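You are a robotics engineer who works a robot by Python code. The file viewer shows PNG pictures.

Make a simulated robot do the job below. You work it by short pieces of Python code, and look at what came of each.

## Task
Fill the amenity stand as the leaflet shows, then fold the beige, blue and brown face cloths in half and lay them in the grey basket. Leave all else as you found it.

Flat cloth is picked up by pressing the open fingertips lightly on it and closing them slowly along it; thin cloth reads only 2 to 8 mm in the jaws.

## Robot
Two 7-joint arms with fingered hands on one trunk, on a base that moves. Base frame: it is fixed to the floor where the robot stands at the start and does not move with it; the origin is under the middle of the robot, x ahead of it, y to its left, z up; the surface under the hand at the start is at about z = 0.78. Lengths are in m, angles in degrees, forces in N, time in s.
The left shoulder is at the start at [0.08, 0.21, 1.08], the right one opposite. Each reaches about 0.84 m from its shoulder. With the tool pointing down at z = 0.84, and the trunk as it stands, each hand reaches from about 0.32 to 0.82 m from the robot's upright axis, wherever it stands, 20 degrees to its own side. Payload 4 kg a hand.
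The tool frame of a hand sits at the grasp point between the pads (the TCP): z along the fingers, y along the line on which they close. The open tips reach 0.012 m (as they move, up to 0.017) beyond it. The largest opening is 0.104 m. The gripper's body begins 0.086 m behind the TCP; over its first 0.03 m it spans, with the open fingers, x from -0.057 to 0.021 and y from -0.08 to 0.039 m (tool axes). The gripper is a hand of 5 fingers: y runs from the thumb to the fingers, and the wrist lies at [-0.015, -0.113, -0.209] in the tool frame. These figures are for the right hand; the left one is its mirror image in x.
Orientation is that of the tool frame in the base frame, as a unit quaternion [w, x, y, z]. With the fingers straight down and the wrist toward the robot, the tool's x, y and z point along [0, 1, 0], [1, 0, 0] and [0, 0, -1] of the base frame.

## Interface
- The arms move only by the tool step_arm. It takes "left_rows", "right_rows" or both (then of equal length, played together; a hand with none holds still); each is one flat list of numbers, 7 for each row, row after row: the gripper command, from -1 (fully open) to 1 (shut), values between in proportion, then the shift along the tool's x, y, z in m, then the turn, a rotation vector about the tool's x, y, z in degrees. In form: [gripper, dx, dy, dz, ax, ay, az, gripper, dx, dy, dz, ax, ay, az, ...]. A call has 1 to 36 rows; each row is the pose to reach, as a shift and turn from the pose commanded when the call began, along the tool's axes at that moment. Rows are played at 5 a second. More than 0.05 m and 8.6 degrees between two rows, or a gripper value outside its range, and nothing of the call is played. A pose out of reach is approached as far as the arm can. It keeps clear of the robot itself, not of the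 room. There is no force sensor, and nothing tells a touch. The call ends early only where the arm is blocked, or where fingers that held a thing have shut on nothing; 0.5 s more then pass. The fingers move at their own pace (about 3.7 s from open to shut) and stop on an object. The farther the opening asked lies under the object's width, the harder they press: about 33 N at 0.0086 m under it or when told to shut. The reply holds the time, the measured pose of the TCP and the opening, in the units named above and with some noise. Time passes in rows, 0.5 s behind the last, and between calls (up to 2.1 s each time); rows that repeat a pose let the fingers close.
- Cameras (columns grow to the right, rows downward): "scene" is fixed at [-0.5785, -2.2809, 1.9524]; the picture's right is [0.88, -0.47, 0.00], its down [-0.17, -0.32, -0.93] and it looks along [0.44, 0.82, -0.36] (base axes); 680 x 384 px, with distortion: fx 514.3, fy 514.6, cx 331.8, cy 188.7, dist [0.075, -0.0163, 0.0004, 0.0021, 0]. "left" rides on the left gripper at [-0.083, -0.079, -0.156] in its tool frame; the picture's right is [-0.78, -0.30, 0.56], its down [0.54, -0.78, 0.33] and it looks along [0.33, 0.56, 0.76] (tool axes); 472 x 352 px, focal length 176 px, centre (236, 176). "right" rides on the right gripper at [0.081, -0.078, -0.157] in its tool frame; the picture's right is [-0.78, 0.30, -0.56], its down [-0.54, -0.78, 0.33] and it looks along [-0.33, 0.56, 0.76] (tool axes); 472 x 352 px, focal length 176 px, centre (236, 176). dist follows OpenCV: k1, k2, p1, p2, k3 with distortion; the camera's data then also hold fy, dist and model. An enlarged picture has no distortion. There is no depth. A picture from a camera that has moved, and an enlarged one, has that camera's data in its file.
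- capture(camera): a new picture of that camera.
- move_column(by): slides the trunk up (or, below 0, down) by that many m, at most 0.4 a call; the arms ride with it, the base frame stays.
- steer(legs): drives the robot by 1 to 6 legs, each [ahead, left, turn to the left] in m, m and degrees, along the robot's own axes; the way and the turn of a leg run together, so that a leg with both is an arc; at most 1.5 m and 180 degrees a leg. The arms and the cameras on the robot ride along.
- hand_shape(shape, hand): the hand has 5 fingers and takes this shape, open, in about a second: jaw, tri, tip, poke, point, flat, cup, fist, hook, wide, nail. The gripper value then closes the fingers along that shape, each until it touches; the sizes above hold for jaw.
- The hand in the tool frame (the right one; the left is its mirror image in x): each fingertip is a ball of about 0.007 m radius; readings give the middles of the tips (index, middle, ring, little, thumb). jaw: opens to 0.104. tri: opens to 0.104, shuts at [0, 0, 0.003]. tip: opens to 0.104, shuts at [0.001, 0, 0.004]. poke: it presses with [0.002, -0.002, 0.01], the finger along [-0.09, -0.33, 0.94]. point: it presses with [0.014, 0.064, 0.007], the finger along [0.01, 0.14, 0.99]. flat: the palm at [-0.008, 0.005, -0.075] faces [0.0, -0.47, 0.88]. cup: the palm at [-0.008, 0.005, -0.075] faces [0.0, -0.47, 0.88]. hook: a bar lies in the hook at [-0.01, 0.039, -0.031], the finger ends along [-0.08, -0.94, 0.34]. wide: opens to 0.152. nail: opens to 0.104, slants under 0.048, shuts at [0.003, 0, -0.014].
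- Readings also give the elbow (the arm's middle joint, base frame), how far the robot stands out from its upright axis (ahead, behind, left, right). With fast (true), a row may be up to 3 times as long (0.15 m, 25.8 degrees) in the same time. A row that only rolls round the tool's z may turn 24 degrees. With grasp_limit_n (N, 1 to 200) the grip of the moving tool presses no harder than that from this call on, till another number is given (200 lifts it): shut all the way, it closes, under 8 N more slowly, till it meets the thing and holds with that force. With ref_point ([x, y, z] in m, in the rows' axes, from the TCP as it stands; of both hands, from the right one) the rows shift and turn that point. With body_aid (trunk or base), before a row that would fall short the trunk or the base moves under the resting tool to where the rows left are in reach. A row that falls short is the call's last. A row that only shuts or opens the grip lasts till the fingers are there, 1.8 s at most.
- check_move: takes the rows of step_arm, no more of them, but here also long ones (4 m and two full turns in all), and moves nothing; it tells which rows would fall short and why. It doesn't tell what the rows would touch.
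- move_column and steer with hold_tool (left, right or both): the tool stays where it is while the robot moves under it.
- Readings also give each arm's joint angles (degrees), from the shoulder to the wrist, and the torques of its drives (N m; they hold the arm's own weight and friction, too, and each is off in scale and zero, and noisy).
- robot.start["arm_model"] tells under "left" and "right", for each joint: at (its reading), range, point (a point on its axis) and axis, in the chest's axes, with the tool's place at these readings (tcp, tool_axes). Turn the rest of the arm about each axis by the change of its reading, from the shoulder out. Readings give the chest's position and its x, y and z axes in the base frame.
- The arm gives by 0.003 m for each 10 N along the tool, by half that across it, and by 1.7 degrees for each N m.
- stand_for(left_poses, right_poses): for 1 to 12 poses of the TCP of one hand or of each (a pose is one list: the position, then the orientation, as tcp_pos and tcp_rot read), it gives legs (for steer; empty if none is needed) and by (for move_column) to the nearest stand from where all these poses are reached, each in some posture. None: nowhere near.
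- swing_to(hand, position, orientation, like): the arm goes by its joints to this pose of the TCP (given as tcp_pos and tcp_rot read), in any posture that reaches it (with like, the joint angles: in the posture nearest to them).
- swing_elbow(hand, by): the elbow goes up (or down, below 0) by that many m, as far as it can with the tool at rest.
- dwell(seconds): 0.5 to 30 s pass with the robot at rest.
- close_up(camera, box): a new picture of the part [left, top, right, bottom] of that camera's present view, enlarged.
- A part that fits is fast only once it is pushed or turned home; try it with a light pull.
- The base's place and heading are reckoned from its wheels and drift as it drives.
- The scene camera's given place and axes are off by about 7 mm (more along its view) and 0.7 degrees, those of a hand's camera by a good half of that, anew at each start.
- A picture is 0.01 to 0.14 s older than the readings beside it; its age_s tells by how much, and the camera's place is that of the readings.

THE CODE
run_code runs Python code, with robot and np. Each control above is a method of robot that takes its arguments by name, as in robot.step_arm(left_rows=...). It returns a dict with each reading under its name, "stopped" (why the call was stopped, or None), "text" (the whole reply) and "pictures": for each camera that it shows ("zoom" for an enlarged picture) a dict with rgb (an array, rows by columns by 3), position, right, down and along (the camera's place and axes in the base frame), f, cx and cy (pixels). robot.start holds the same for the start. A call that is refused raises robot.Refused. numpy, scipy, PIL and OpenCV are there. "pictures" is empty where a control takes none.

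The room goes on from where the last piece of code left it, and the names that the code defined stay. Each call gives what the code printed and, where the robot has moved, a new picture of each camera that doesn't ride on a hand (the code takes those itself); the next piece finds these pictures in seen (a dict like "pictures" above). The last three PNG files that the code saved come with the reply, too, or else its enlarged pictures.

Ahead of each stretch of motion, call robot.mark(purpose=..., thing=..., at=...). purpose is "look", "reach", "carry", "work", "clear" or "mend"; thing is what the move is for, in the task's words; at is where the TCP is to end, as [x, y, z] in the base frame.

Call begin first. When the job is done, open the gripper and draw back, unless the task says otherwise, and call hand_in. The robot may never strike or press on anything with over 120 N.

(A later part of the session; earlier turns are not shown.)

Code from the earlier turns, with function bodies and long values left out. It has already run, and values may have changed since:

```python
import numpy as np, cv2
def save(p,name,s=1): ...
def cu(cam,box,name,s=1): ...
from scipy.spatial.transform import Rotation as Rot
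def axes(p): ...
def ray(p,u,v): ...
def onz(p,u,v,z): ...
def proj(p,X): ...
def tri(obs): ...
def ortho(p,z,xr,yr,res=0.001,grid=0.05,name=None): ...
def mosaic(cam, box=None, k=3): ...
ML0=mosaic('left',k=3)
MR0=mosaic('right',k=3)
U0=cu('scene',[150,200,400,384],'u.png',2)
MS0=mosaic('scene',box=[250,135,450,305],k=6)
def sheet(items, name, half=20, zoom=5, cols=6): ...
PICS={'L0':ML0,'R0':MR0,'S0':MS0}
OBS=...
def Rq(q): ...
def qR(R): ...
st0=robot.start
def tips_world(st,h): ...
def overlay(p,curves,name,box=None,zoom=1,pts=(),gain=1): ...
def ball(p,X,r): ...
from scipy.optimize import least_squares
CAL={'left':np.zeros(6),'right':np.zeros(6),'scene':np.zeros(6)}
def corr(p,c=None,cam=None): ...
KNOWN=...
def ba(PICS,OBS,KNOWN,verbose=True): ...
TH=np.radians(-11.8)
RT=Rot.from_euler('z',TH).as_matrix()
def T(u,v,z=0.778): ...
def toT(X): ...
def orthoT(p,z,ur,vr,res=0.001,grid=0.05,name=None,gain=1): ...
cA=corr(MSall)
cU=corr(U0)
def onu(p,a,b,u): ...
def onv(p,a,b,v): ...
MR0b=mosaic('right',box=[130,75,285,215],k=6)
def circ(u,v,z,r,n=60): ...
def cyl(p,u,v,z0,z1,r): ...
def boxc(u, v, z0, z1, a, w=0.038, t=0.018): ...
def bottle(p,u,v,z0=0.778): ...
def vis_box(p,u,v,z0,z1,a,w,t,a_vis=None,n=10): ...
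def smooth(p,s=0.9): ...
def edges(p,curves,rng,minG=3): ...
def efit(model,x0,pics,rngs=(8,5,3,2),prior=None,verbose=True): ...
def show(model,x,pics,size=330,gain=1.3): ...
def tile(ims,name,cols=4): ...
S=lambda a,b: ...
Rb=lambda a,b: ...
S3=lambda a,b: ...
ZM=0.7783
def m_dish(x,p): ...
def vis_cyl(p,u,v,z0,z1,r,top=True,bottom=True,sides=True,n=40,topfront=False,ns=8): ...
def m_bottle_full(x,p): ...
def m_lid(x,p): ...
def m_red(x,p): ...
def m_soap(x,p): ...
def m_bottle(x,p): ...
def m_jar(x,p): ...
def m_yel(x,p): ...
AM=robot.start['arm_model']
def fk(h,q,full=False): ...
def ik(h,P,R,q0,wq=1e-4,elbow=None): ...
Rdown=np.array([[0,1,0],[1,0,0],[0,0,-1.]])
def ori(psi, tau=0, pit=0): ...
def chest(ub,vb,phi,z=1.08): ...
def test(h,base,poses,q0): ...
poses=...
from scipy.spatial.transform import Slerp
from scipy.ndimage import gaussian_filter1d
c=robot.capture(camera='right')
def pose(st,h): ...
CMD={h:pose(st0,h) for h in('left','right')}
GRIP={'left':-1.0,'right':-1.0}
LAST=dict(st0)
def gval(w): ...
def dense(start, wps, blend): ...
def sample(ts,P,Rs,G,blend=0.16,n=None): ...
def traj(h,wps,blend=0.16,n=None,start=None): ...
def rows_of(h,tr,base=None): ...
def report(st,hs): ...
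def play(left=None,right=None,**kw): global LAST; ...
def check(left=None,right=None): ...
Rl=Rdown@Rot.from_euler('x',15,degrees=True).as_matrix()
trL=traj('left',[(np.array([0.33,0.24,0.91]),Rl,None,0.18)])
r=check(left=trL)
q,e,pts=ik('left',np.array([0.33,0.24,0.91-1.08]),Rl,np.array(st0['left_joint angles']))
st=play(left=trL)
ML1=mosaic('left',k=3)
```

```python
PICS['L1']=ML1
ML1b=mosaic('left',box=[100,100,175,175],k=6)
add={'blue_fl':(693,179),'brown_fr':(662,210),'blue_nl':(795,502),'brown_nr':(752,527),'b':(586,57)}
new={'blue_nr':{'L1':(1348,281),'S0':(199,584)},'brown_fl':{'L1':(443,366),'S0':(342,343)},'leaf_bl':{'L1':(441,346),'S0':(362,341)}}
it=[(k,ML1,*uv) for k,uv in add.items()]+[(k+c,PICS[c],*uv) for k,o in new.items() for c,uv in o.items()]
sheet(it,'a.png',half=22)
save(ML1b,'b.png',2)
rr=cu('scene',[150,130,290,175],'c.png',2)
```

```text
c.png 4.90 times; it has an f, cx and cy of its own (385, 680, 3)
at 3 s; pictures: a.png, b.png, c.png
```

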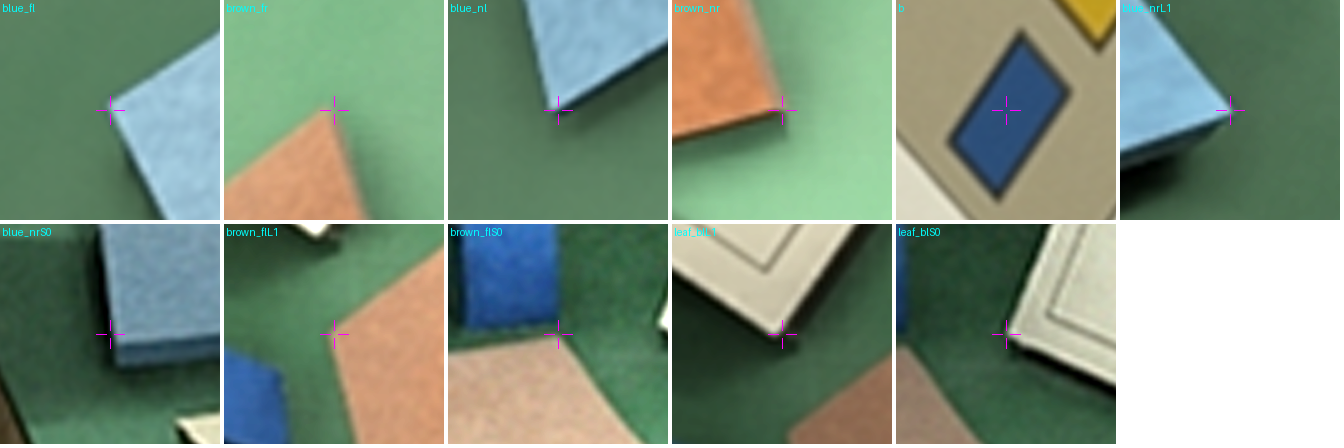

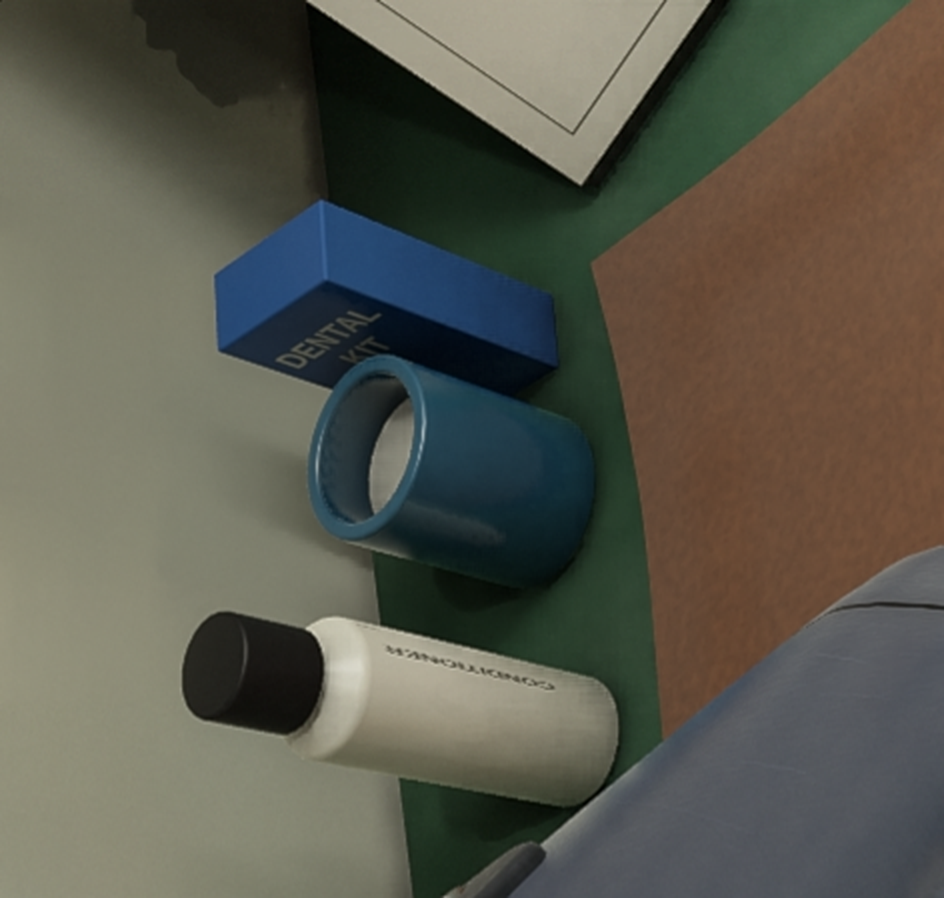

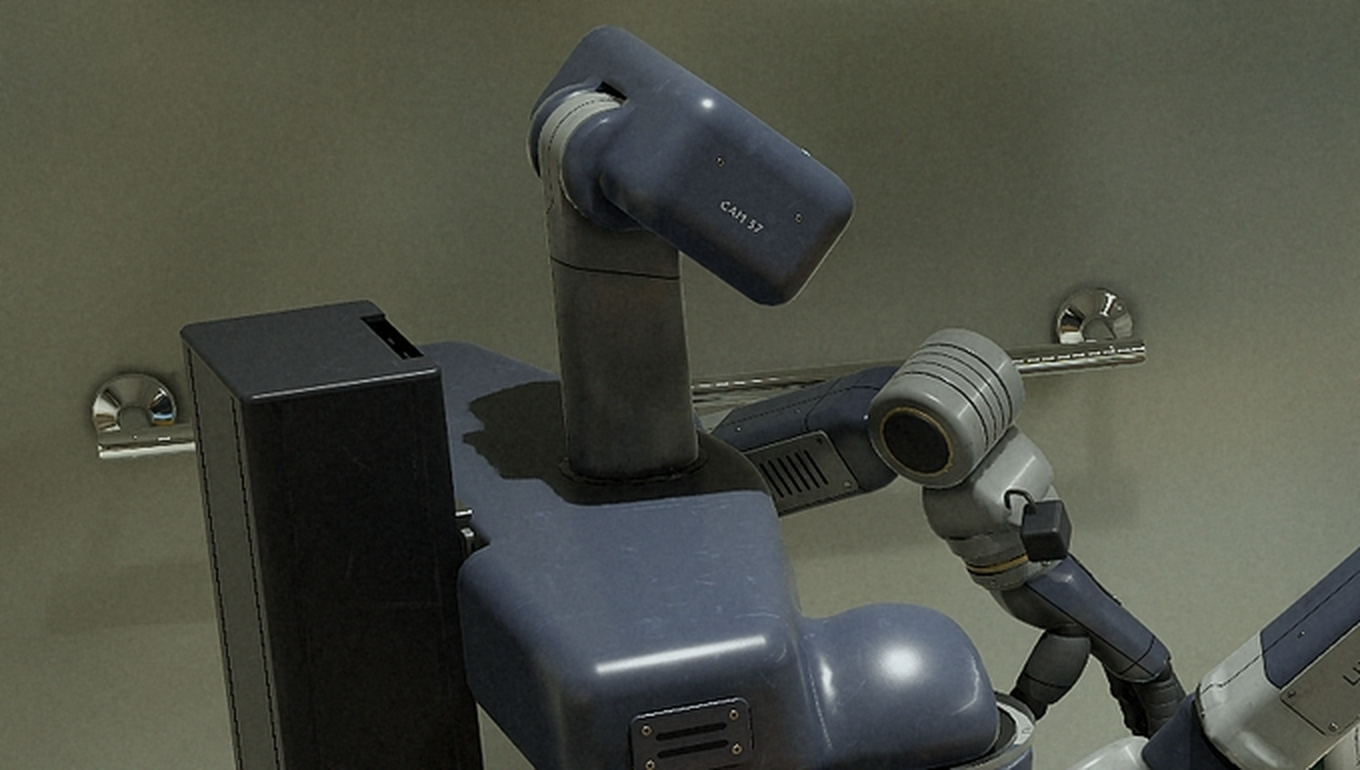

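```python
for k,uv in {'blue_fl':(692.7,178.3),'brown_fr':(661.5,209),'blue_nl':(794,502.5),'brown_nr':(752.3,526.7),'b':(586.6,58)}.items(): OBS[k]['L1']=uv
OBS['blue_nr']={'L1':(1348,281.2),'S0':(200,585.7)};OBS['brown_fl']={'L1':(442,365.5),'S0':(342.5,343.3)};OBS['leaf_bl']={'L1':(440,346.7),'S0':(362,341.6)}
PTS=ba(PICS,OBS,KNOWN)
cR,cL,cS,cRb,cL1,cL1b=[corr(p) for p in(MR0,ML0,MS0,MR0b,ML1,ML1b)]
rr['cam']='scene';crr=corr(rr)
m=onv(crr,134/2,410/2,0.66);print('mount',m,onv(crr,1094/2,322/2,0.66))
print('rail',toT(onz(crr,100/2,446/2,m[2])),toT(onz(crr,1143/2,352/2,m[2])))
for z in(0.22,0.26,0.30):print('bucket',z,[toT(onz(cL1,a,b,z)).round(3)[:2] for a,b in[(865,985),(935,913),(1030,950),(1113,1052)]],[toT(onz(corr(U0),a/2,b/2,z)).round(3)[:2] for a,b in [(155,432),(255,367),(240,482)]])
print('base',[onz(cL1,a,b,0.22).round(3)[:2] for a,b in[(1215,532),(1040,608),(1010,750),(1120,945),(1360,1030)]])
ims=[]
x=efit(m_bottle,[0.492,0.603],[cL1b],rngs=(12,8,4,3,2));ims+=show(m_bottle,x,[cL1b,cS]);xw=x
x=efit(m_jar,[0.553,0.603,0.819,0.021,0.017],[cL1b,cS],rngs=(5,3,2));ims+=show(m_jar,x,[cL1b,cS]);xj=x
def m_box(x,p,av=None): return vis_box(p,x[0],x[1],ZM,ZM+0.054,x[2],0.040,0.020,a_vis=av)
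mb=lambda x,p:m_box(x,p,-5)
x=efit(mb,[0.596,0.607,-5],[cL1b,cS],rngs=(5,3,2));ims+=show(mb,x,[cL1b,cS]);xb=x
tile(ims,'a.png')
print('wall',toT(onz(cL1b,328/2,195/2,ZM)),toT(onz(cL1b,412/2,890/2,ZM)))
```

```text
left [-6.8 -2.8  1. ] [0.34 0.27 0.13] sd [0.6 0.7 0.9] [0.15 0.12 0.08]
right [ 0.6  0.8 -2.7] [ 0.37 -0.28 -0.22] sd [0.8 0.8 1. ] [0.17 0.17 0.1 ]
scene [-2.1 -0.8 -3.1] [0.37 0.1  0.47] sd [4.6 4.6 4.7] [0.09 0.09 0.16]
rms 0.5378326411560739 max 1.9705590153511519
leaf_c [0.8053 0.0139 0.7827] [1.1 0.7 1.4]
blue_fl [0.6457 0.1584 0.7839] [0.9 0.6 1.2]
brown_fr [0.6473 0.1893 0.7829] [0.9 0.6 1.2]
gcap [0.6513 0.0035 0.856 ] [0.8 0.5 1.1]
lid [0.8251 0.0825 0.8403] [1.2 0.7 1.3]
soap [0.8072 0.0853 0.8109] [1.2 0.7 1.3]
b [0.7891 0.1719 0.8091] [1.4 0.7 1.4]
r [0.7992 0.1217 0.8088] [1.2 0.7 1.3]
blue_fr [ 0.5898 -0.086   0.7818] [0.8 0.7 1.2]
beige_fl [ 0.5881 -0.1167  0.7824] [0.8 0.7 1.2]
st_fl [ 0.7766 -0.1333  0.8019] [1.1 0.9 1.4]
st_nl [ 0.6227 -0.1013  0.8014] [0.8 0.7 1.2]
ocap [ 0.6638 -0.064   0.8566] [0.9 0.6 1.2]
blue_nl [0.3986 0.2176 0.7806] [0.7 0.6 1.3]
brown_nr [0.4008 0.2485 0.7814] [0.7 0.6 1.4]
leaf_tl [0.8709 0.4585 1.0433] [2.3 1.5 1.1]
blue_nr [ 0.3435 -0.0271  0.7826] [0.6 0.7 1.2]
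brown_fl [0.7041 0.4348 0.7815] [2.  2.  1.8]
leaf_bl [0.7241 0.4296 0.7813] [2.  1.9 1.7]
mount [-0.2185  0.66    1.0747] [0.3533 0.66   1.0772]
rail [-0.2371  0.5924  1.0747] [0.3722 0.5942 1.0747]
bucket 0.22 [array([-0.21 ,  0.565]), array([-0.126,  0.432]), array([-0.175,  0.329]), array([-0.285,  0.281])] [array([-0.396,  0.491]), array([-0.257,  0.628]), array([-0.281,  0.328])]
bucket 0.26 [array([-0.189,  0.549]), array([-0.108,  0.422]), array([-0.155,  0.324]), array([-0.26 ,  0.278])] [array([-0.389,  0.425]), array([-0.254,  0.559]), array([-0.277,  0.266])]
bucket 0.3 [array([-0.167,  0.533]), array([-0.09 ,  0.412]), array([-0.135,  0.319]), array([-0.235,  0.275])] [array([-0.382,  0.359]), array([-0.25,  0.49]), array([-0.273,  0.204])]
base [array([ 0.246, -0.109]), array([0.258, 0.105]), array([0.114, 0.242]), array([-0.124,  0.258]), array([-0.245,  0.097])]
fit [0.4895 0.6005] med 0.44
fit [0.5543 0.6039 0.8182 0.021  0.017 ] med 0.25
fit [ 0.5951  0.6088 -4.8945] med 0.25
wall [0.6772 0.6651 0.7783] [0.4782 0.664  0.7783]
at 3 s; pictures: a.png
```

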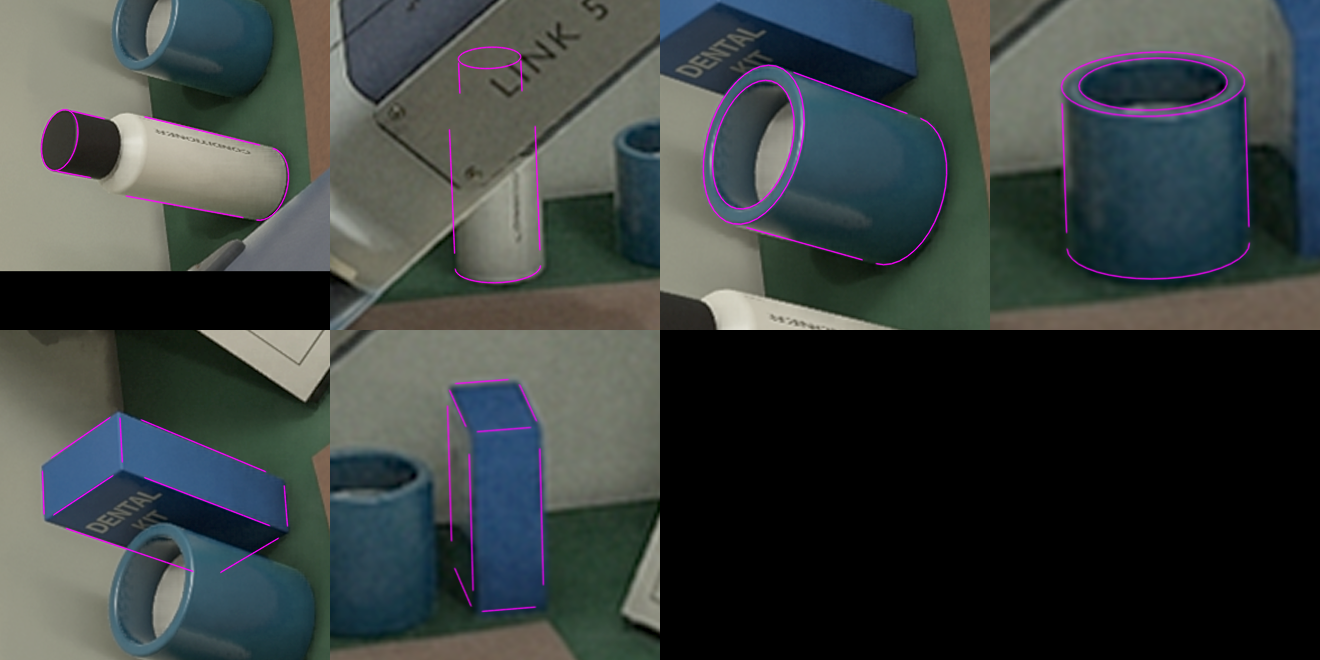

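```python
robot.mark(purpose='clear',thing='left elbow, under the wall rail',at=[0.33,0.24,0.91])
st=robot.swing_elbow(hand='left',by=-0.11);LAST=st
print(st['text'])
```

```text
time_s: 3.8
left_tcp_pos: [0.3293, 0.2391, 0.9106]
left_tcp_rot: [-0.092, 0.702, 0.701, -0.093]
left_grip_width: 0.1037
left_shape: jaw
left_fingertips: [[-0.0063, 0.0576, 0.0029], [0.0107, 0.0584, 0.0044], [0.0276, 0.0598, -0.0004], [0.0432, 0.0567, -0.0185], [-0.0006, -0.0587, 0.0019]]
left_joint angles: [67.2, 68.9, -57.7, 132.4, 73.8, -114.7, 49.5]
left_joint torques: [-1.68, 7.5, 3.92, -0.26, -0.34, 0.37, 0.23]
left_elbow: [0.171, 0.471, 0.961]
left hand out of reach, approached as far as the arm can: row 1
right_tcp_pos: [0.5551, -0.116, 0.9664]
right_tcp_rot: [-0.001, 0.708, 0.706, -0.002]
right_grip_width: 0.1037
right_shape: jaw
right_fingertips: [[0.0059, 0.0579, 0.0031], [-0.011, 0.0594, 0.0038], [-0.0278, 0.0586, -0.0002], [-0.043, 0.0567, -0.019], [0.0001, -0.0594, 0.0018]]
right_joint angles: [-46.1, 71.8, 47.4, 93.9, -50.0, -98.6, -24.0]
right_joint torques: [0.38, 13.22, -4.57, 0.96, 0.16, 1.01, -0.02]
right_elbow: [0.264, 0.003, 0.973]
trunk travel left (down, up): [-0.455, 0.385]
robot x, y, heading: [-0.0018, 0.0006, -0.2]
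stands out: [0.63, 0.27, 0.55, 0.3]
chest position: [0.0028, 0.0013, 1.0793]
chest axes: [[1.0, 0.0, -0.0026], [0.0, 1.0, -0.0012], [0.0026, 0.0012, 1.0]]
at 4 s; pictures: scene
```

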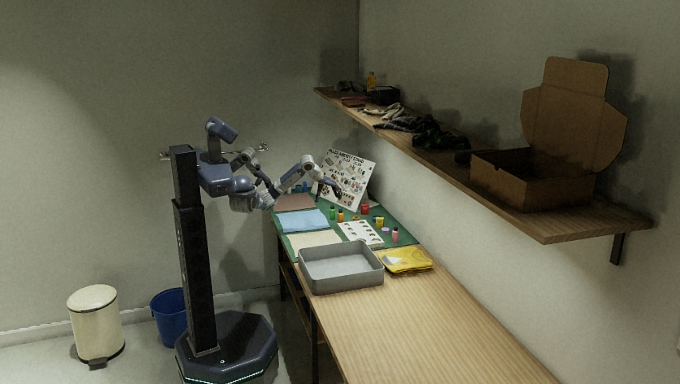

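```python
def leg_to(ub,vb,phi):
    x,y,hd=LAST['robot x, y, heading'];tgt=T(ub,vb,0)[:2];turn=phi+np.degrees(TH)-hd
    th=np.radians(turn);k=1 if abs(th)<1e-3 else 2*np.sin(th/2)/th
    v=Rot.from_euler('z',-(hd+turn/2),degrees=True).as_matrix()[:2,:2]@(tgt-[x,y])/k
    return [float(v[0]),float(v[1]),float(turn)]
leg=leg_to(0.035,0.06,58);print(leg)
robot.mark(purpose='reach',thing='white bottle',at=[float(a) for a in T(0.427,0.469,0.967)])
st=robot.steer(legs=[leg]);LAST=st
print(st['text'])
for h in CMD: CMD[h]=pose(st,h)
print(toT([*st['robot x, y, heading'][:2],0]),toT(CMD['right'][0]))
MR1=mosaic('right',k=3);save(MR1,'a.png')
MS1=mosaic('scene',box=[225,110,425,280],k=6);save(MS1,'b.png')
```

```text
[0.06619972209356646, 0.028819454404835243, 46.400000000000006]
time_s: 6.4
left_tcp_pos: [0.0954, 0.4551, 0.911]
left_tcp_rot: [-0.048, 0.362, 0.923, -0.121]
left_grip_width: 0.1037
left_shape: jaw
left_fingertips: [[-0.0063, 0.0576, 0.0029], [0.0107, 0.0584, 0.0044], [0.0276, 0.0598, -0.0004], [0.0432, 0.0567, -0.0185], [-0.0006, -0.0587, 0.0019]]
left_joint angles: [67.1, 69.1, -57.9, 132.4, 73.9, -114.7, 49.6]
left_joint torques: [-0.9, 6.7, 3.55, -0.15, -0.41, 0.52, 0.18]
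left_elbow: [-0.182, 0.497, 0.963]
right_tcp_pos: [0.5098, 0.3806, 0.9669]
right_tcp_rot: [0.0, 0.365, 0.931, -0.001]
right_grip_width: 0.1037
right_shape: jaw
right_fingertips: [[0.0059, 0.0579, 0.0031], [-0.011, 0.0594, 0.0038], [-0.0278, 0.0586, -0.0002], [-0.043, 0.0567, -0.019], [0.0001, -0.0594, 0.0018]]
right_joint angles: [-46.1, 71.8, 47.4, 93.9, -50.0, -98.6, -24.0]
right_joint torques: [-0.44, 12.48, -4.14, 0.77, 0.3, 1.23, 0.01]
right_elbow: [0.2251, 0.248, 0.973]
trunk travel left (down, up): [-0.454, 0.386]
robot x, y, heading: [0.049, 0.0514, 47.5]
stands out: [0.63, 0.27, 0.55, 0.3]
chest position: [0.0491, 0.0538, 1.0794]
chest axes: [[0.6773, 0.7357, -0.002], [-0.7357, 0.6773, -0.0008], [0.0008, 0.002, 1.0]]
[0.0375 0.0603 0.    ] [0.4212 0.4768 0.9669]
at 6 s; pictures: scene, a.png, b.png
```

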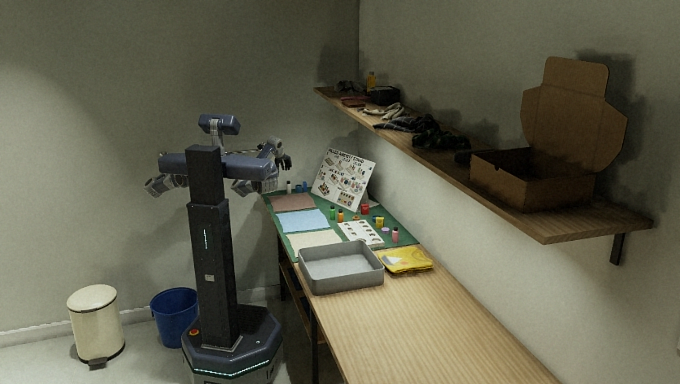

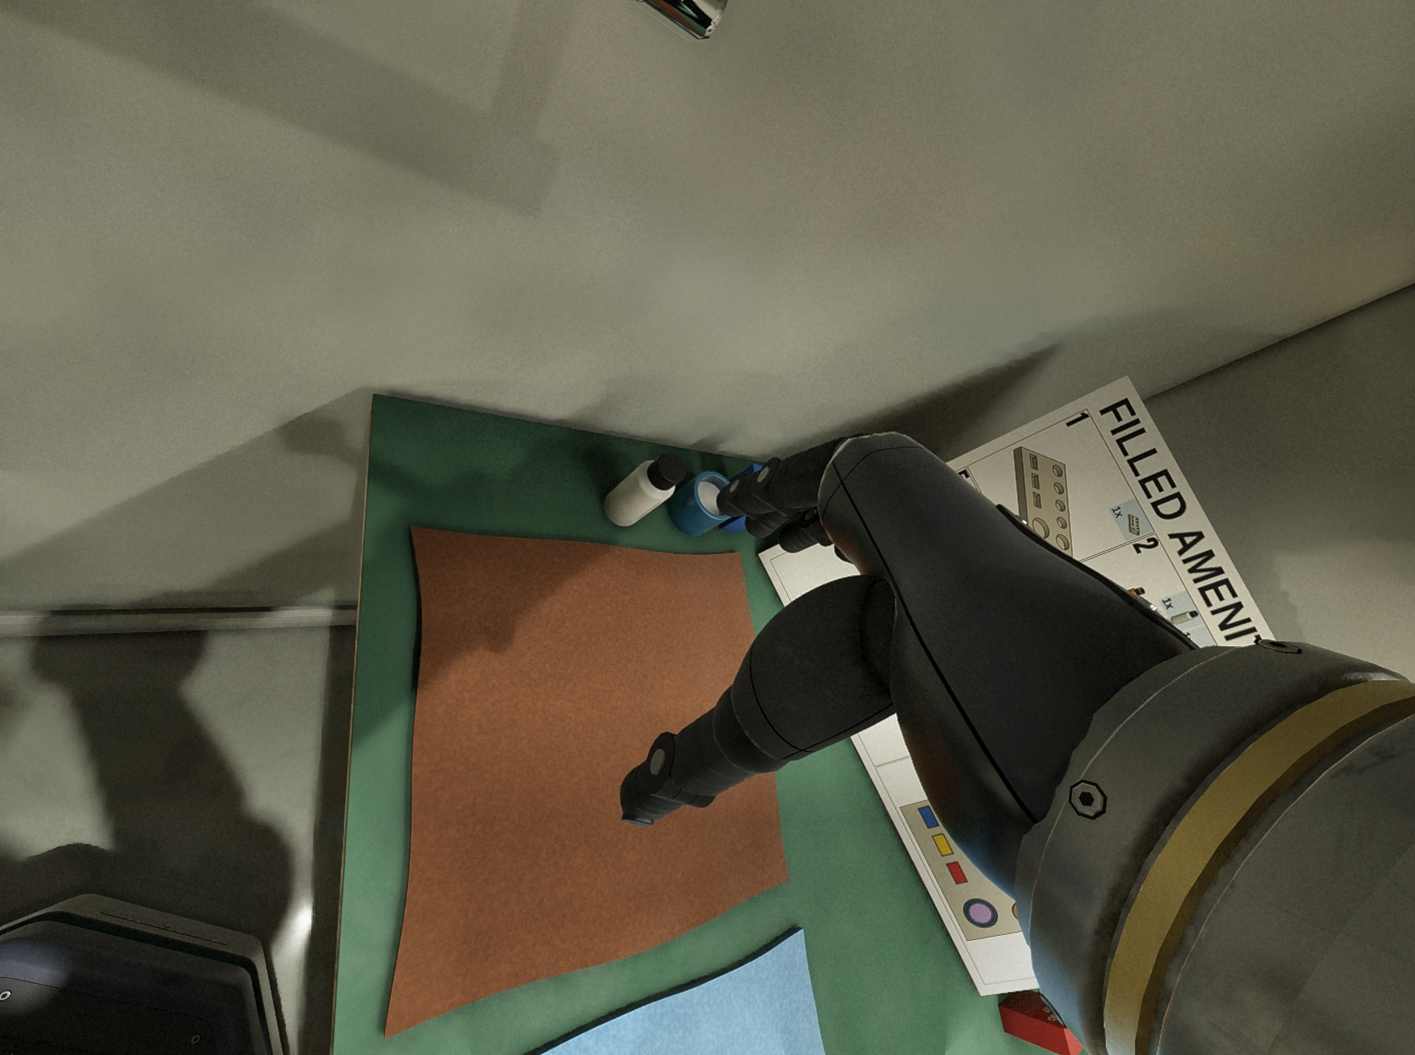

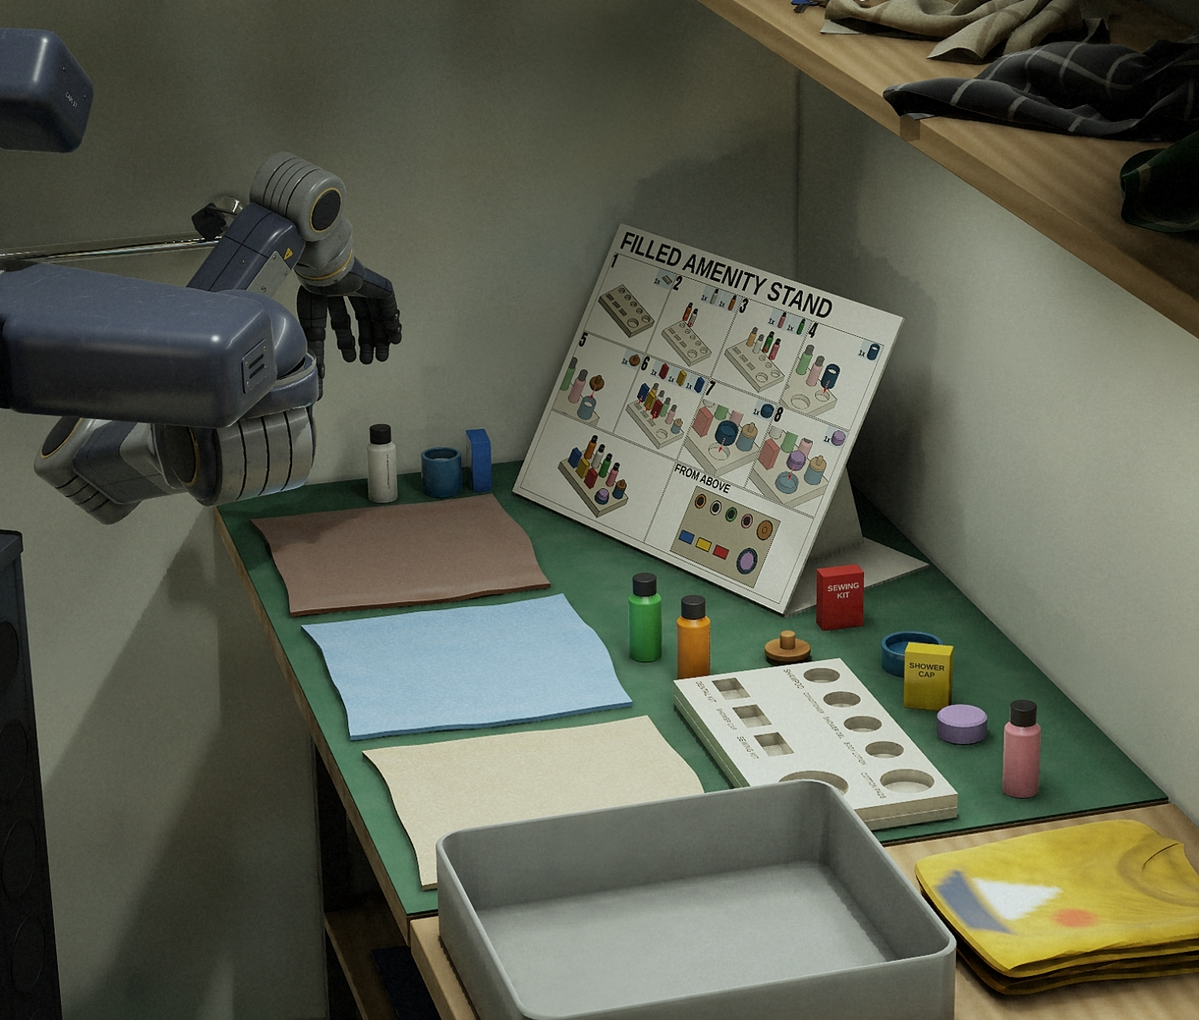

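```python
DR={0:np.zeros(3),1:np.zeros(3)};EP=1
def dmat(d): return Rot.from_euler('z',d[2]).as_matrix(),np.array([d[0],d[1],0])
def o2t(p,R,d=None):
    A,t=dmat(DR[EP] if d is None else d);return A@p+t,A@R
def t2o(p,R,d=None):
    A,t=dmat(DR[EP] if d is None else d);return A.T@(p-t),A.T@R
def corr(p,c=None,d=None):
    if c is None: c=CAL[p['cam']]
    M=axes(p); M2=Rot.from_rotvec(c[3:]).as_matrix().T@M; pos=np.array(p['position'])+M.T@c[:3]
    if p['cam']!='scene':
        pos,A=o2t(pos,M2.T,DR[p.get('ep',0)] if d is None else d);M2=A.T
    q=dict(p); q['position']=pos; q['right'],q['down'],q['along']=M2; return q
_mosaic=mosaic
def mosaic(cam,box=None,k=3):
    p=_mosaic(cam,box,k);p['ep']=EP;return p
MR1['ep']=1;PICS['R1']=MR1;PICS['S1']=MS1
add={'brown_fl':(740,552),'brown_fr':(788,881),'brown_nr':(386,1036),'blue_fl':(803,927),'leaf_bl':(758,553),'leaf_tl':(1128,376),'leaf_c':(981,995),'b':(928,817),'r':(956,872),'soap':(981,913)}
new={'brown_nl':{'R1':(411,527),'L0':(671,886),'S1':(251,519)},'mat_nl':{'R1':(373,394),'L0':(577,934),'S1':(214,507)},'wcap':{'R1':(672,467),'S1':(379,428)}}
it=[(k,MR1,*uv) for k,uv in add.items()]+[(k+c,PICS[c],*uv) for k,o in new.items() for c,uv in o.items()]
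sheet(it,'a.png',half=22)
cR1=corr(MR1)
for k,uv in add.items():print(k,(proj(cR1,PTS[k])-uv).round(1))
```

```text
brown_fl [1.6 0. ]
brown_fr [4.3 1.5]
brown_nr [-1.4  2.4]
blue_fl [3.2 3. ]
leaf_bl [1.6 1. ]
leaf_tl [-0.5 -2.7]
leaf_c [5.4 4.8]
b [4.7 1.6]
r [5.4 2.8]
soap [4.4 2.9]
at 6 s; pictures: a.png
```

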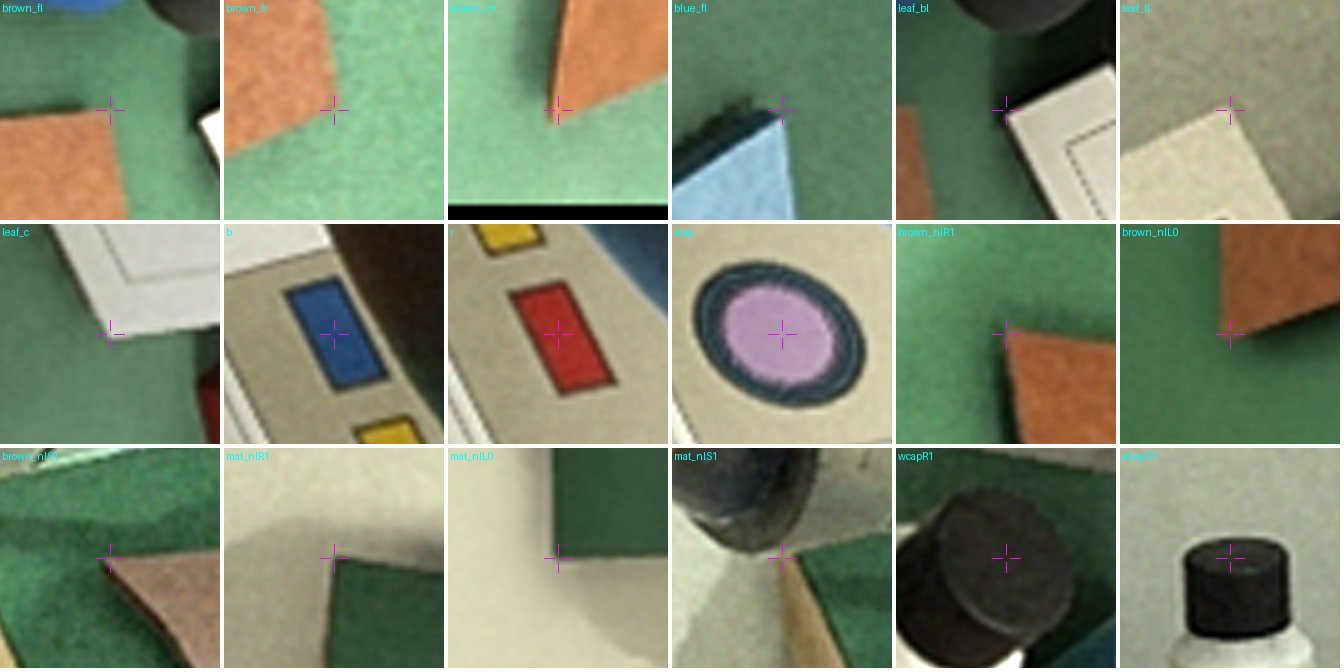

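```python
for k,uv in {'brown_fl':(740,551),'brown_fr':(789,880.5),'brown_nr':(385,1038.3),'blue_fl':(803,927.7),'leaf_bl':(758,554),'leaf_tl':(1127.7,375),'leaf_c':(980.6,996),'b':(928.3,817),'r':(957,872.5),'soap':(980.4,913)}.items(): OBS[k]['R1']=uv
OBS['brown_nl']={'R1':(411,526),'L0':(669.5,887.6),'S1':(250,518.7)};OBS['mat_nl']={'R1':(372.7,393.3),'L0':(576,934.3),'S1':(216,506)};OBS['wcap']={'R1':(671.7,467.5),'S1':(380.2,427.3)}
from scipy.sparse import lil_matrix
def ba(PICS,OBS,KNOWN,verbose=True,pp=False):
    names=list(OBS); cams=['left','right','scene'];eps=[e for e in DR if e>0];hp=[k for k,p in PICS.items() if p['cam']!='scene']
    X0=np.array([tri([(corr(PICS[c]),*uv) for c,uv in OBS[n].items()])[0] for n in names])
    n1=18+3*len(eps);n2=n1+6*len(hp)
    x0=np.concatenate([CAL[c] for c in cams]+[DR[e] for e in eps]+[np.zeros(6*len(hp)),X0.ravel()])
    byp={k:([i for i,n in enumerate(names) if k in OBS[n]],np.array([OBS[n][k] for n in names if k in OBS[n]])) for k in PICS}
    def res(x):
        C={c:x[6*i:6*i+6] for i,c in enumerate(cams)};D={0:np.zeros(3),**{e:x[18+3*i:21+3*i] for i,e in enumerate(eps)}};X=x[n2:].reshape(-1,3)
        J={k:x[n1+6*i:n1+6*i+6] for i,k in enumerate(hp)}
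        P={k:corr(p,C[p['cam']]+J.get(k,0),D[p.get('ep',0)]) for k,p in PICS.items()}
        r=[((proj(P[k],X[ii])-uv)/0.8).ravel() for k,(ii,uv) in byp.items() if ii]
        for c,Xk,uv,s in KNOWN:
            p=PICS[c];r.append((proj(P[c] if p['cam']=='scene' else corr(p,C[p['cam']],np.zeros(3)),Xk if p['cam']!='scene' or not p.get('ep') else o2t(Xk,np.eye(3),D[p['ep']])[0])-uv)/s)
        for c in cams:
            s=1 if c=='scene' else 0.6
            r+=[C[c][:3]/(0.006*s),C[c][3:]/np.radians(0.5*s)]
        for e in eps:r.append(D[e]/[0.02,0.02,0.03])
        for k in hp:r+=[J[k][:3]/0.0004,J[k][3:]/np.radians(0.05)]
        return np.concatenate(r)
    s=least_squares(res,x0,x_scale=0.001,loss='soft_l1')
    sd=np.sqrt(np.diag(np.linalg.inv(s.jac.T@s.jac)))
    for i,c in enumerate(cams):
        CAL[c]=s.x[6*i:6*i+6]
        if verbose: print(c,(CAL[c][:3]*1000).round(1),np.degrees(CAL[c][3:]).round(2),'sd',(sd[6*i:6*i+3]*1000).round(1),np.degrees(sd[6*i+3:6*i+6]).round(2))
    for i,e in enumerate(eps):
        DR[e]=s.x[18+3*i:21+3*i];print('drift',e,(DR[e]*1000).round(1),(sd[18+3*i:21+3*i]*1000).round(1))
    X=dict(zip(names,s.x[n2:].reshape(-1,3)))
    print('rms',np.sqrt(np.mean(s.fun**2)),'max',np.abs(s.fun).max())
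    if pp:
        for i,n in enumerate(names): print(n,toT(X[n]).round(4))
    return X
PTS=ba(PICS,OBS,KNOWN,pp=True)
# commanded poses are kept in the robot's own reckoning; plans are made in the true frame
CMDo={h:CMD[h] for h in CMD}
def cmd(h): return o2t(*CMDo[h])
def tpose(h,st=None): return o2t(*pose(st or LAST,h))
def traj(h,wps,blend=0.16,n=None,start=None): return sample(*dense(start or (*cmd(h),GRIP[h]),wps,blend),blend=blend,n=n)
def rows_of(h,tr,base=None):
    p0,R0=base or cmd(h);r=[]
    for p,R,g in tr: r+=[float(np.clip(g,-1,1))]+[float(a) for a in R0.T@(p-p0)]+[float(a) for a in np.degrees(Rot.from_matrix(R0.T@R).as_rotvec())]
    return r
def report(st,hs):
    for h in hs:
        p,R=tpose(h,st);c=cmd(h)
        print(h,'t',st['time_s'],'tcpT',toT(p).round(4),'err mm',(toT(p-c[0])*1000).round(1),'deg',np.degrees(Rot.from_matrix(c[1].T@R).as_rotvec()).round(2),'w',st[h+'_grip_width'],'q',st[h+'_joint angles'],'elbowT',toT(st[h+'_elbow']).round(2))
    extra=[l for l in st['text'].split('\n') if not l.startswith(('left_','right_','time_s','trunk travel','robot x','stands out','chest ','left joints allow','right joints allow'))]
    if st['stopped'] or extra:print('NOTE',st['stopped'],extra)
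def play(left=None,right=None,**kw):
    global LAST
    trs={h:t for h,t in(('left',left),('right',right)) if t is not None}
    n=max(len(t) for t in trs.values());trs={h:list(t)+[t[-1]]*(n-len(t)) for h,t in trs.items()}
    for i in range(0,n,36):
        part={h:t[i:i+36] for h,t in trs.items()}
        st=robot.step_arm(**{h+'_rows':rows_of(h,t) for h,t in part.items()},**kw);LAST=st
        bad=st['stopped'] or 'out of reach' in st['text']
        for h,t in part.items():
            GRIP[h]=t[-1][2]
            CMDo[h]=pose(st,h) if bad else t2o(t[-1][0],t[-1][1])
        if bad:break
    report(st,trs);return st
def mark(purpose,thing,p): robot.mark(purpose=purpose,thing=thing,at=[round(float(a),4) for a in t2o(np.array(p),np.eye(3))[0]])
cR1,cS1,cL1b=corr(MR1),corr(MS1),corr(ML1b)
xw=efit(m_bottle,xw,[cR1,cS1,cL1b],rngs=(5,3,2));tile(show(m_bottle,xw,[cR1,cS1,cL1b]),'a.png')
```

```text
left [-6.9 -2.9  1.4] [0.31 0.28 0.32] sd [0.7 0.6 1.2] [0.14 0.13 0.1 ]
right [ 0.6 -1.  -3.9] [-0.12 -0.29 -0.34] sd [0.7 0.7 1.1] [0.14 0.15 0.11]
scene [ 1.6 -0.1 -2. ] [0.38 0.02 0.79] sd [4.8 4.9 5.6] [0.1  0.1  0.15]
drift 1 [ 0.5  3.3 -3.6] [1.5 2.  2.7]
rms 0.7783125231823761 max 7.135149461026629
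leaf_c [0.7837 0.1774 0.7819]
blue_fl [0.5985 0.2868 0.7839]
brown_fr [0.5938 0.3173 0.7829]
gcap [0.6356 0.1365 0.8557]
lid [0.7895 0.2486 0.8395]
soap [0.7714 0.2478 0.8101]
b [0.7362 0.3288 0.8084]
r [0.7561 0.2817 0.8081]
blue_fr [0.5935 0.0361 0.7816]
beige_fl [0.598  0.0056 0.7822]
st_fl [0.7861 0.0276 0.8009]
st_nl [0.629  0.0278 0.801 ]
ocap [0.6621 0.073  0.8559]
blue_nl [0.3452 0.2948 0.7817]
brown_nr [0.3412 0.3255 0.7832]
leaf_tl [0.7589 0.6249 1.0429]
blue_nr [0.3406 0.045  0.783 ]
brown_fl [0.5995 0.5688 0.7821]
leaf_bl [0.6197 0.5669 0.7823]
brown_nl [0.3459 0.5758 0.7822]
mat_nl [0.3226 0.6709 0.7704]
wcap [0.4905 0.6011 0.8565]
fit [0.4905 0.601 ] med 0.35
at 6 s; pictures: a.png
```

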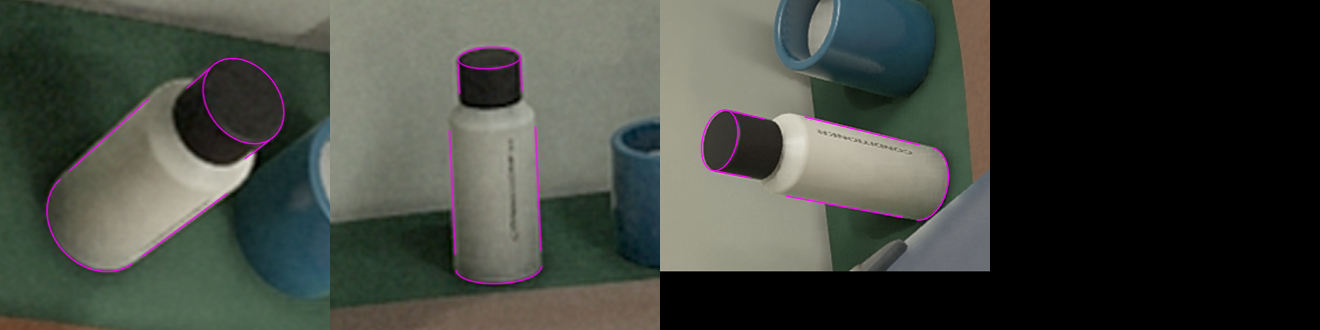

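```python
del OBS['mat_nl']['S1']
PTS=ba(PICS,OBS,KNOWN)
print(toT(PTS['mat_nl']),toT(PTS['wcap']))
mark('reach','white bottle',T(0.49,0.60,0.828))
st=robot.hand_shape(shape='tri',hand='right');LAST=st
print(st['right_fingertips'],st['right_grip_width'])
a=mosaic('scene',box=[250,125,320,180],k=6);save(a,'a.png',2)
b=mosaic('right',box=[170,120,330,300],k=3);save(b,'b.png',1.5)
```

```text
left [-6.7 -3.2  1. ] [0.22 0.24 0.32] sd [0.7 0.6 1.2] [0.13 0.13 0.1 ]
right [ 0.5 -0.9 -3.8] [-0.08 -0.28 -0.36] sd [0.7 0.7 1.1] [0.13 0.15 0.11]
scene [-0.1 -0.8 -2.2] [0.36 0.05 0.71] sd [4.7 5.  5.7] [0.1  0.1  0.15]
drift 1 [ 0.2  3.3 -3.6] [1.5 1.9 2.7]
rms 0.475013446422454 max 2.184809099802152
[0.3223 0.6677 0.7756] [0.4906 0.6016 0.8558]
[[0.0075, 0.0592, 0.0036], [-0.008, 0.059, 0.0044], [-0.0248, -0.0067, -0.0539], [-0.0369, -0.009, -0.0568], [0.0003, -0.0588, 0.0025]] 0.1022
at 7 s; pictures: scene, a.png, b.png
```

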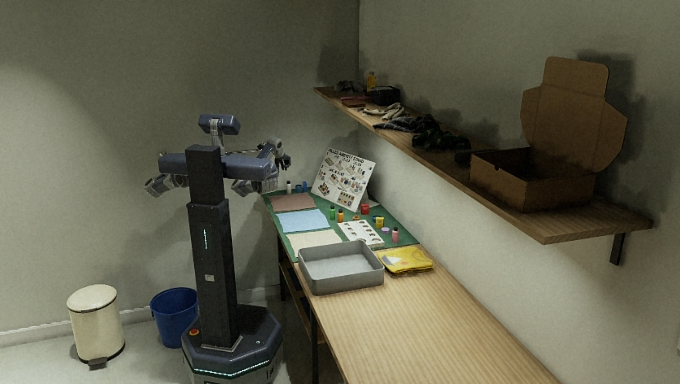

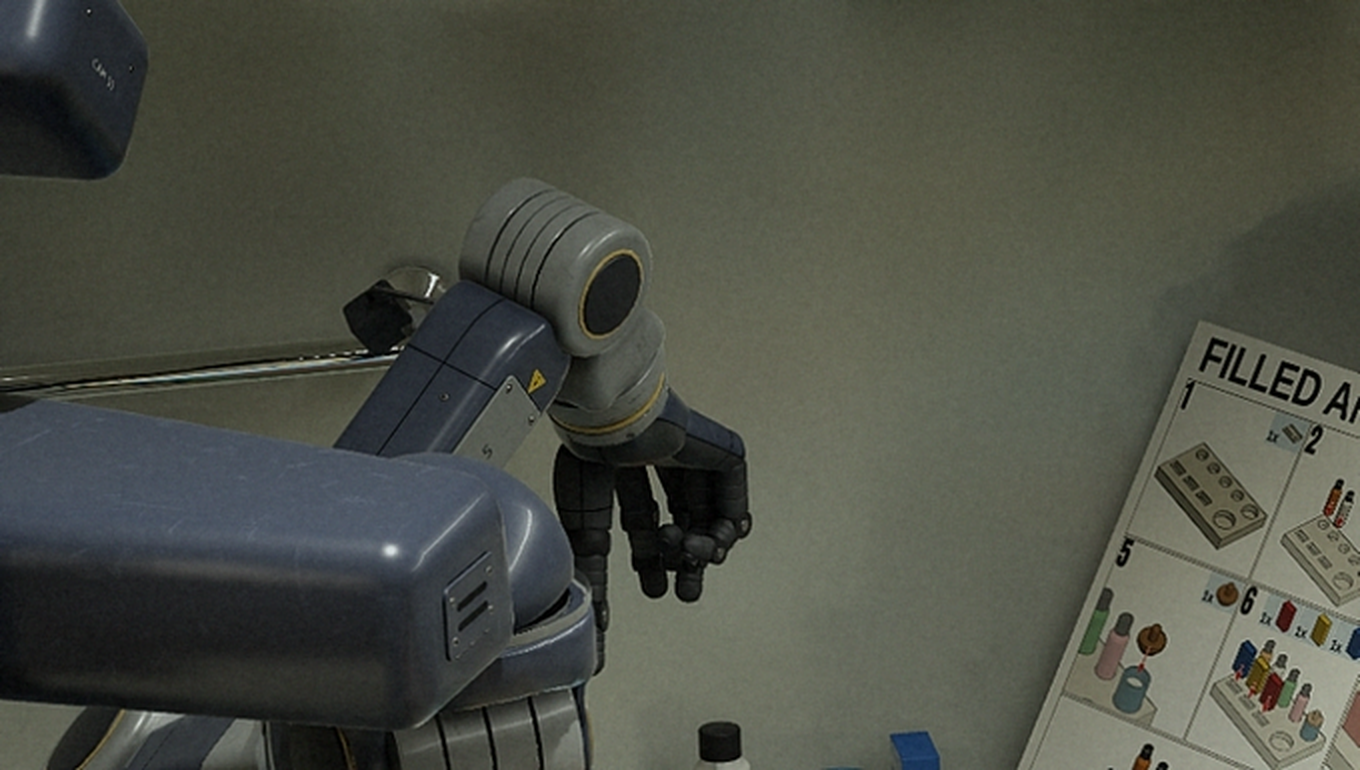

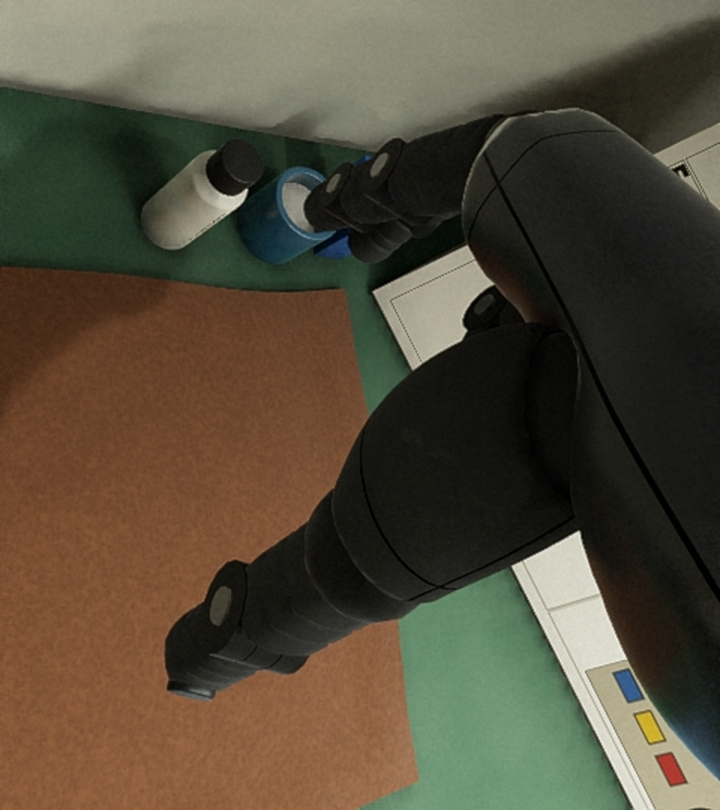

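```python
def W(u,v,z,psi=0,tau=0,pit=0,w=None,sp=0.16): return (T(u,v,z),ori(psi,tau,pit),None if w is None else gval(w),sp)
tr=traj('right',[W(0.51,0.525,0.915,54,w=0.06,sp=0.11),W(0.520,0.578,0.868,52,w=0.048,sp=0.08)])
print(len(tr));check(right=tr)
st=play(right=tr);print(st['right_fingertips'])
MR2=mosaic('right',k=3);save(MR2,'a.png')
MS2=mosaic('scene',box=[255,145,325,200],k=6);save(MS2,'b.png',2)
```

```text
14
every row is in reach
right fingertips at the last pose, as now bent (base frame): [[0.664, 0.501, 0.865], [0.676, 0.489, 0.864], [0.636, 0.434, 0.921], [0.642, 0.424, 0.925], [0.579, 0.419, 0.866]]
right t 11.0 tcpT [0.5189 0.5768 0.8683] err mm [-1.1 -1.2  0.3] deg [ 0.05  0.1  -0.05] w 0.0475 q [-30.7, 69.8, 52.1, 61.7, -45.6, -73.5, -9.9] elbowT [0.24 0.3  0.96]
[[0.0083, 0.0312, 0.0038], [-0.0087, 0.0314, 0.0039], [-0.0246, -0.007, -0.0545], [-0.0361, -0.0075, -0.0622], [0.0006, -0.0316, 0.0024]]
at 11 s; pictures: scene, a.png, b.png
```

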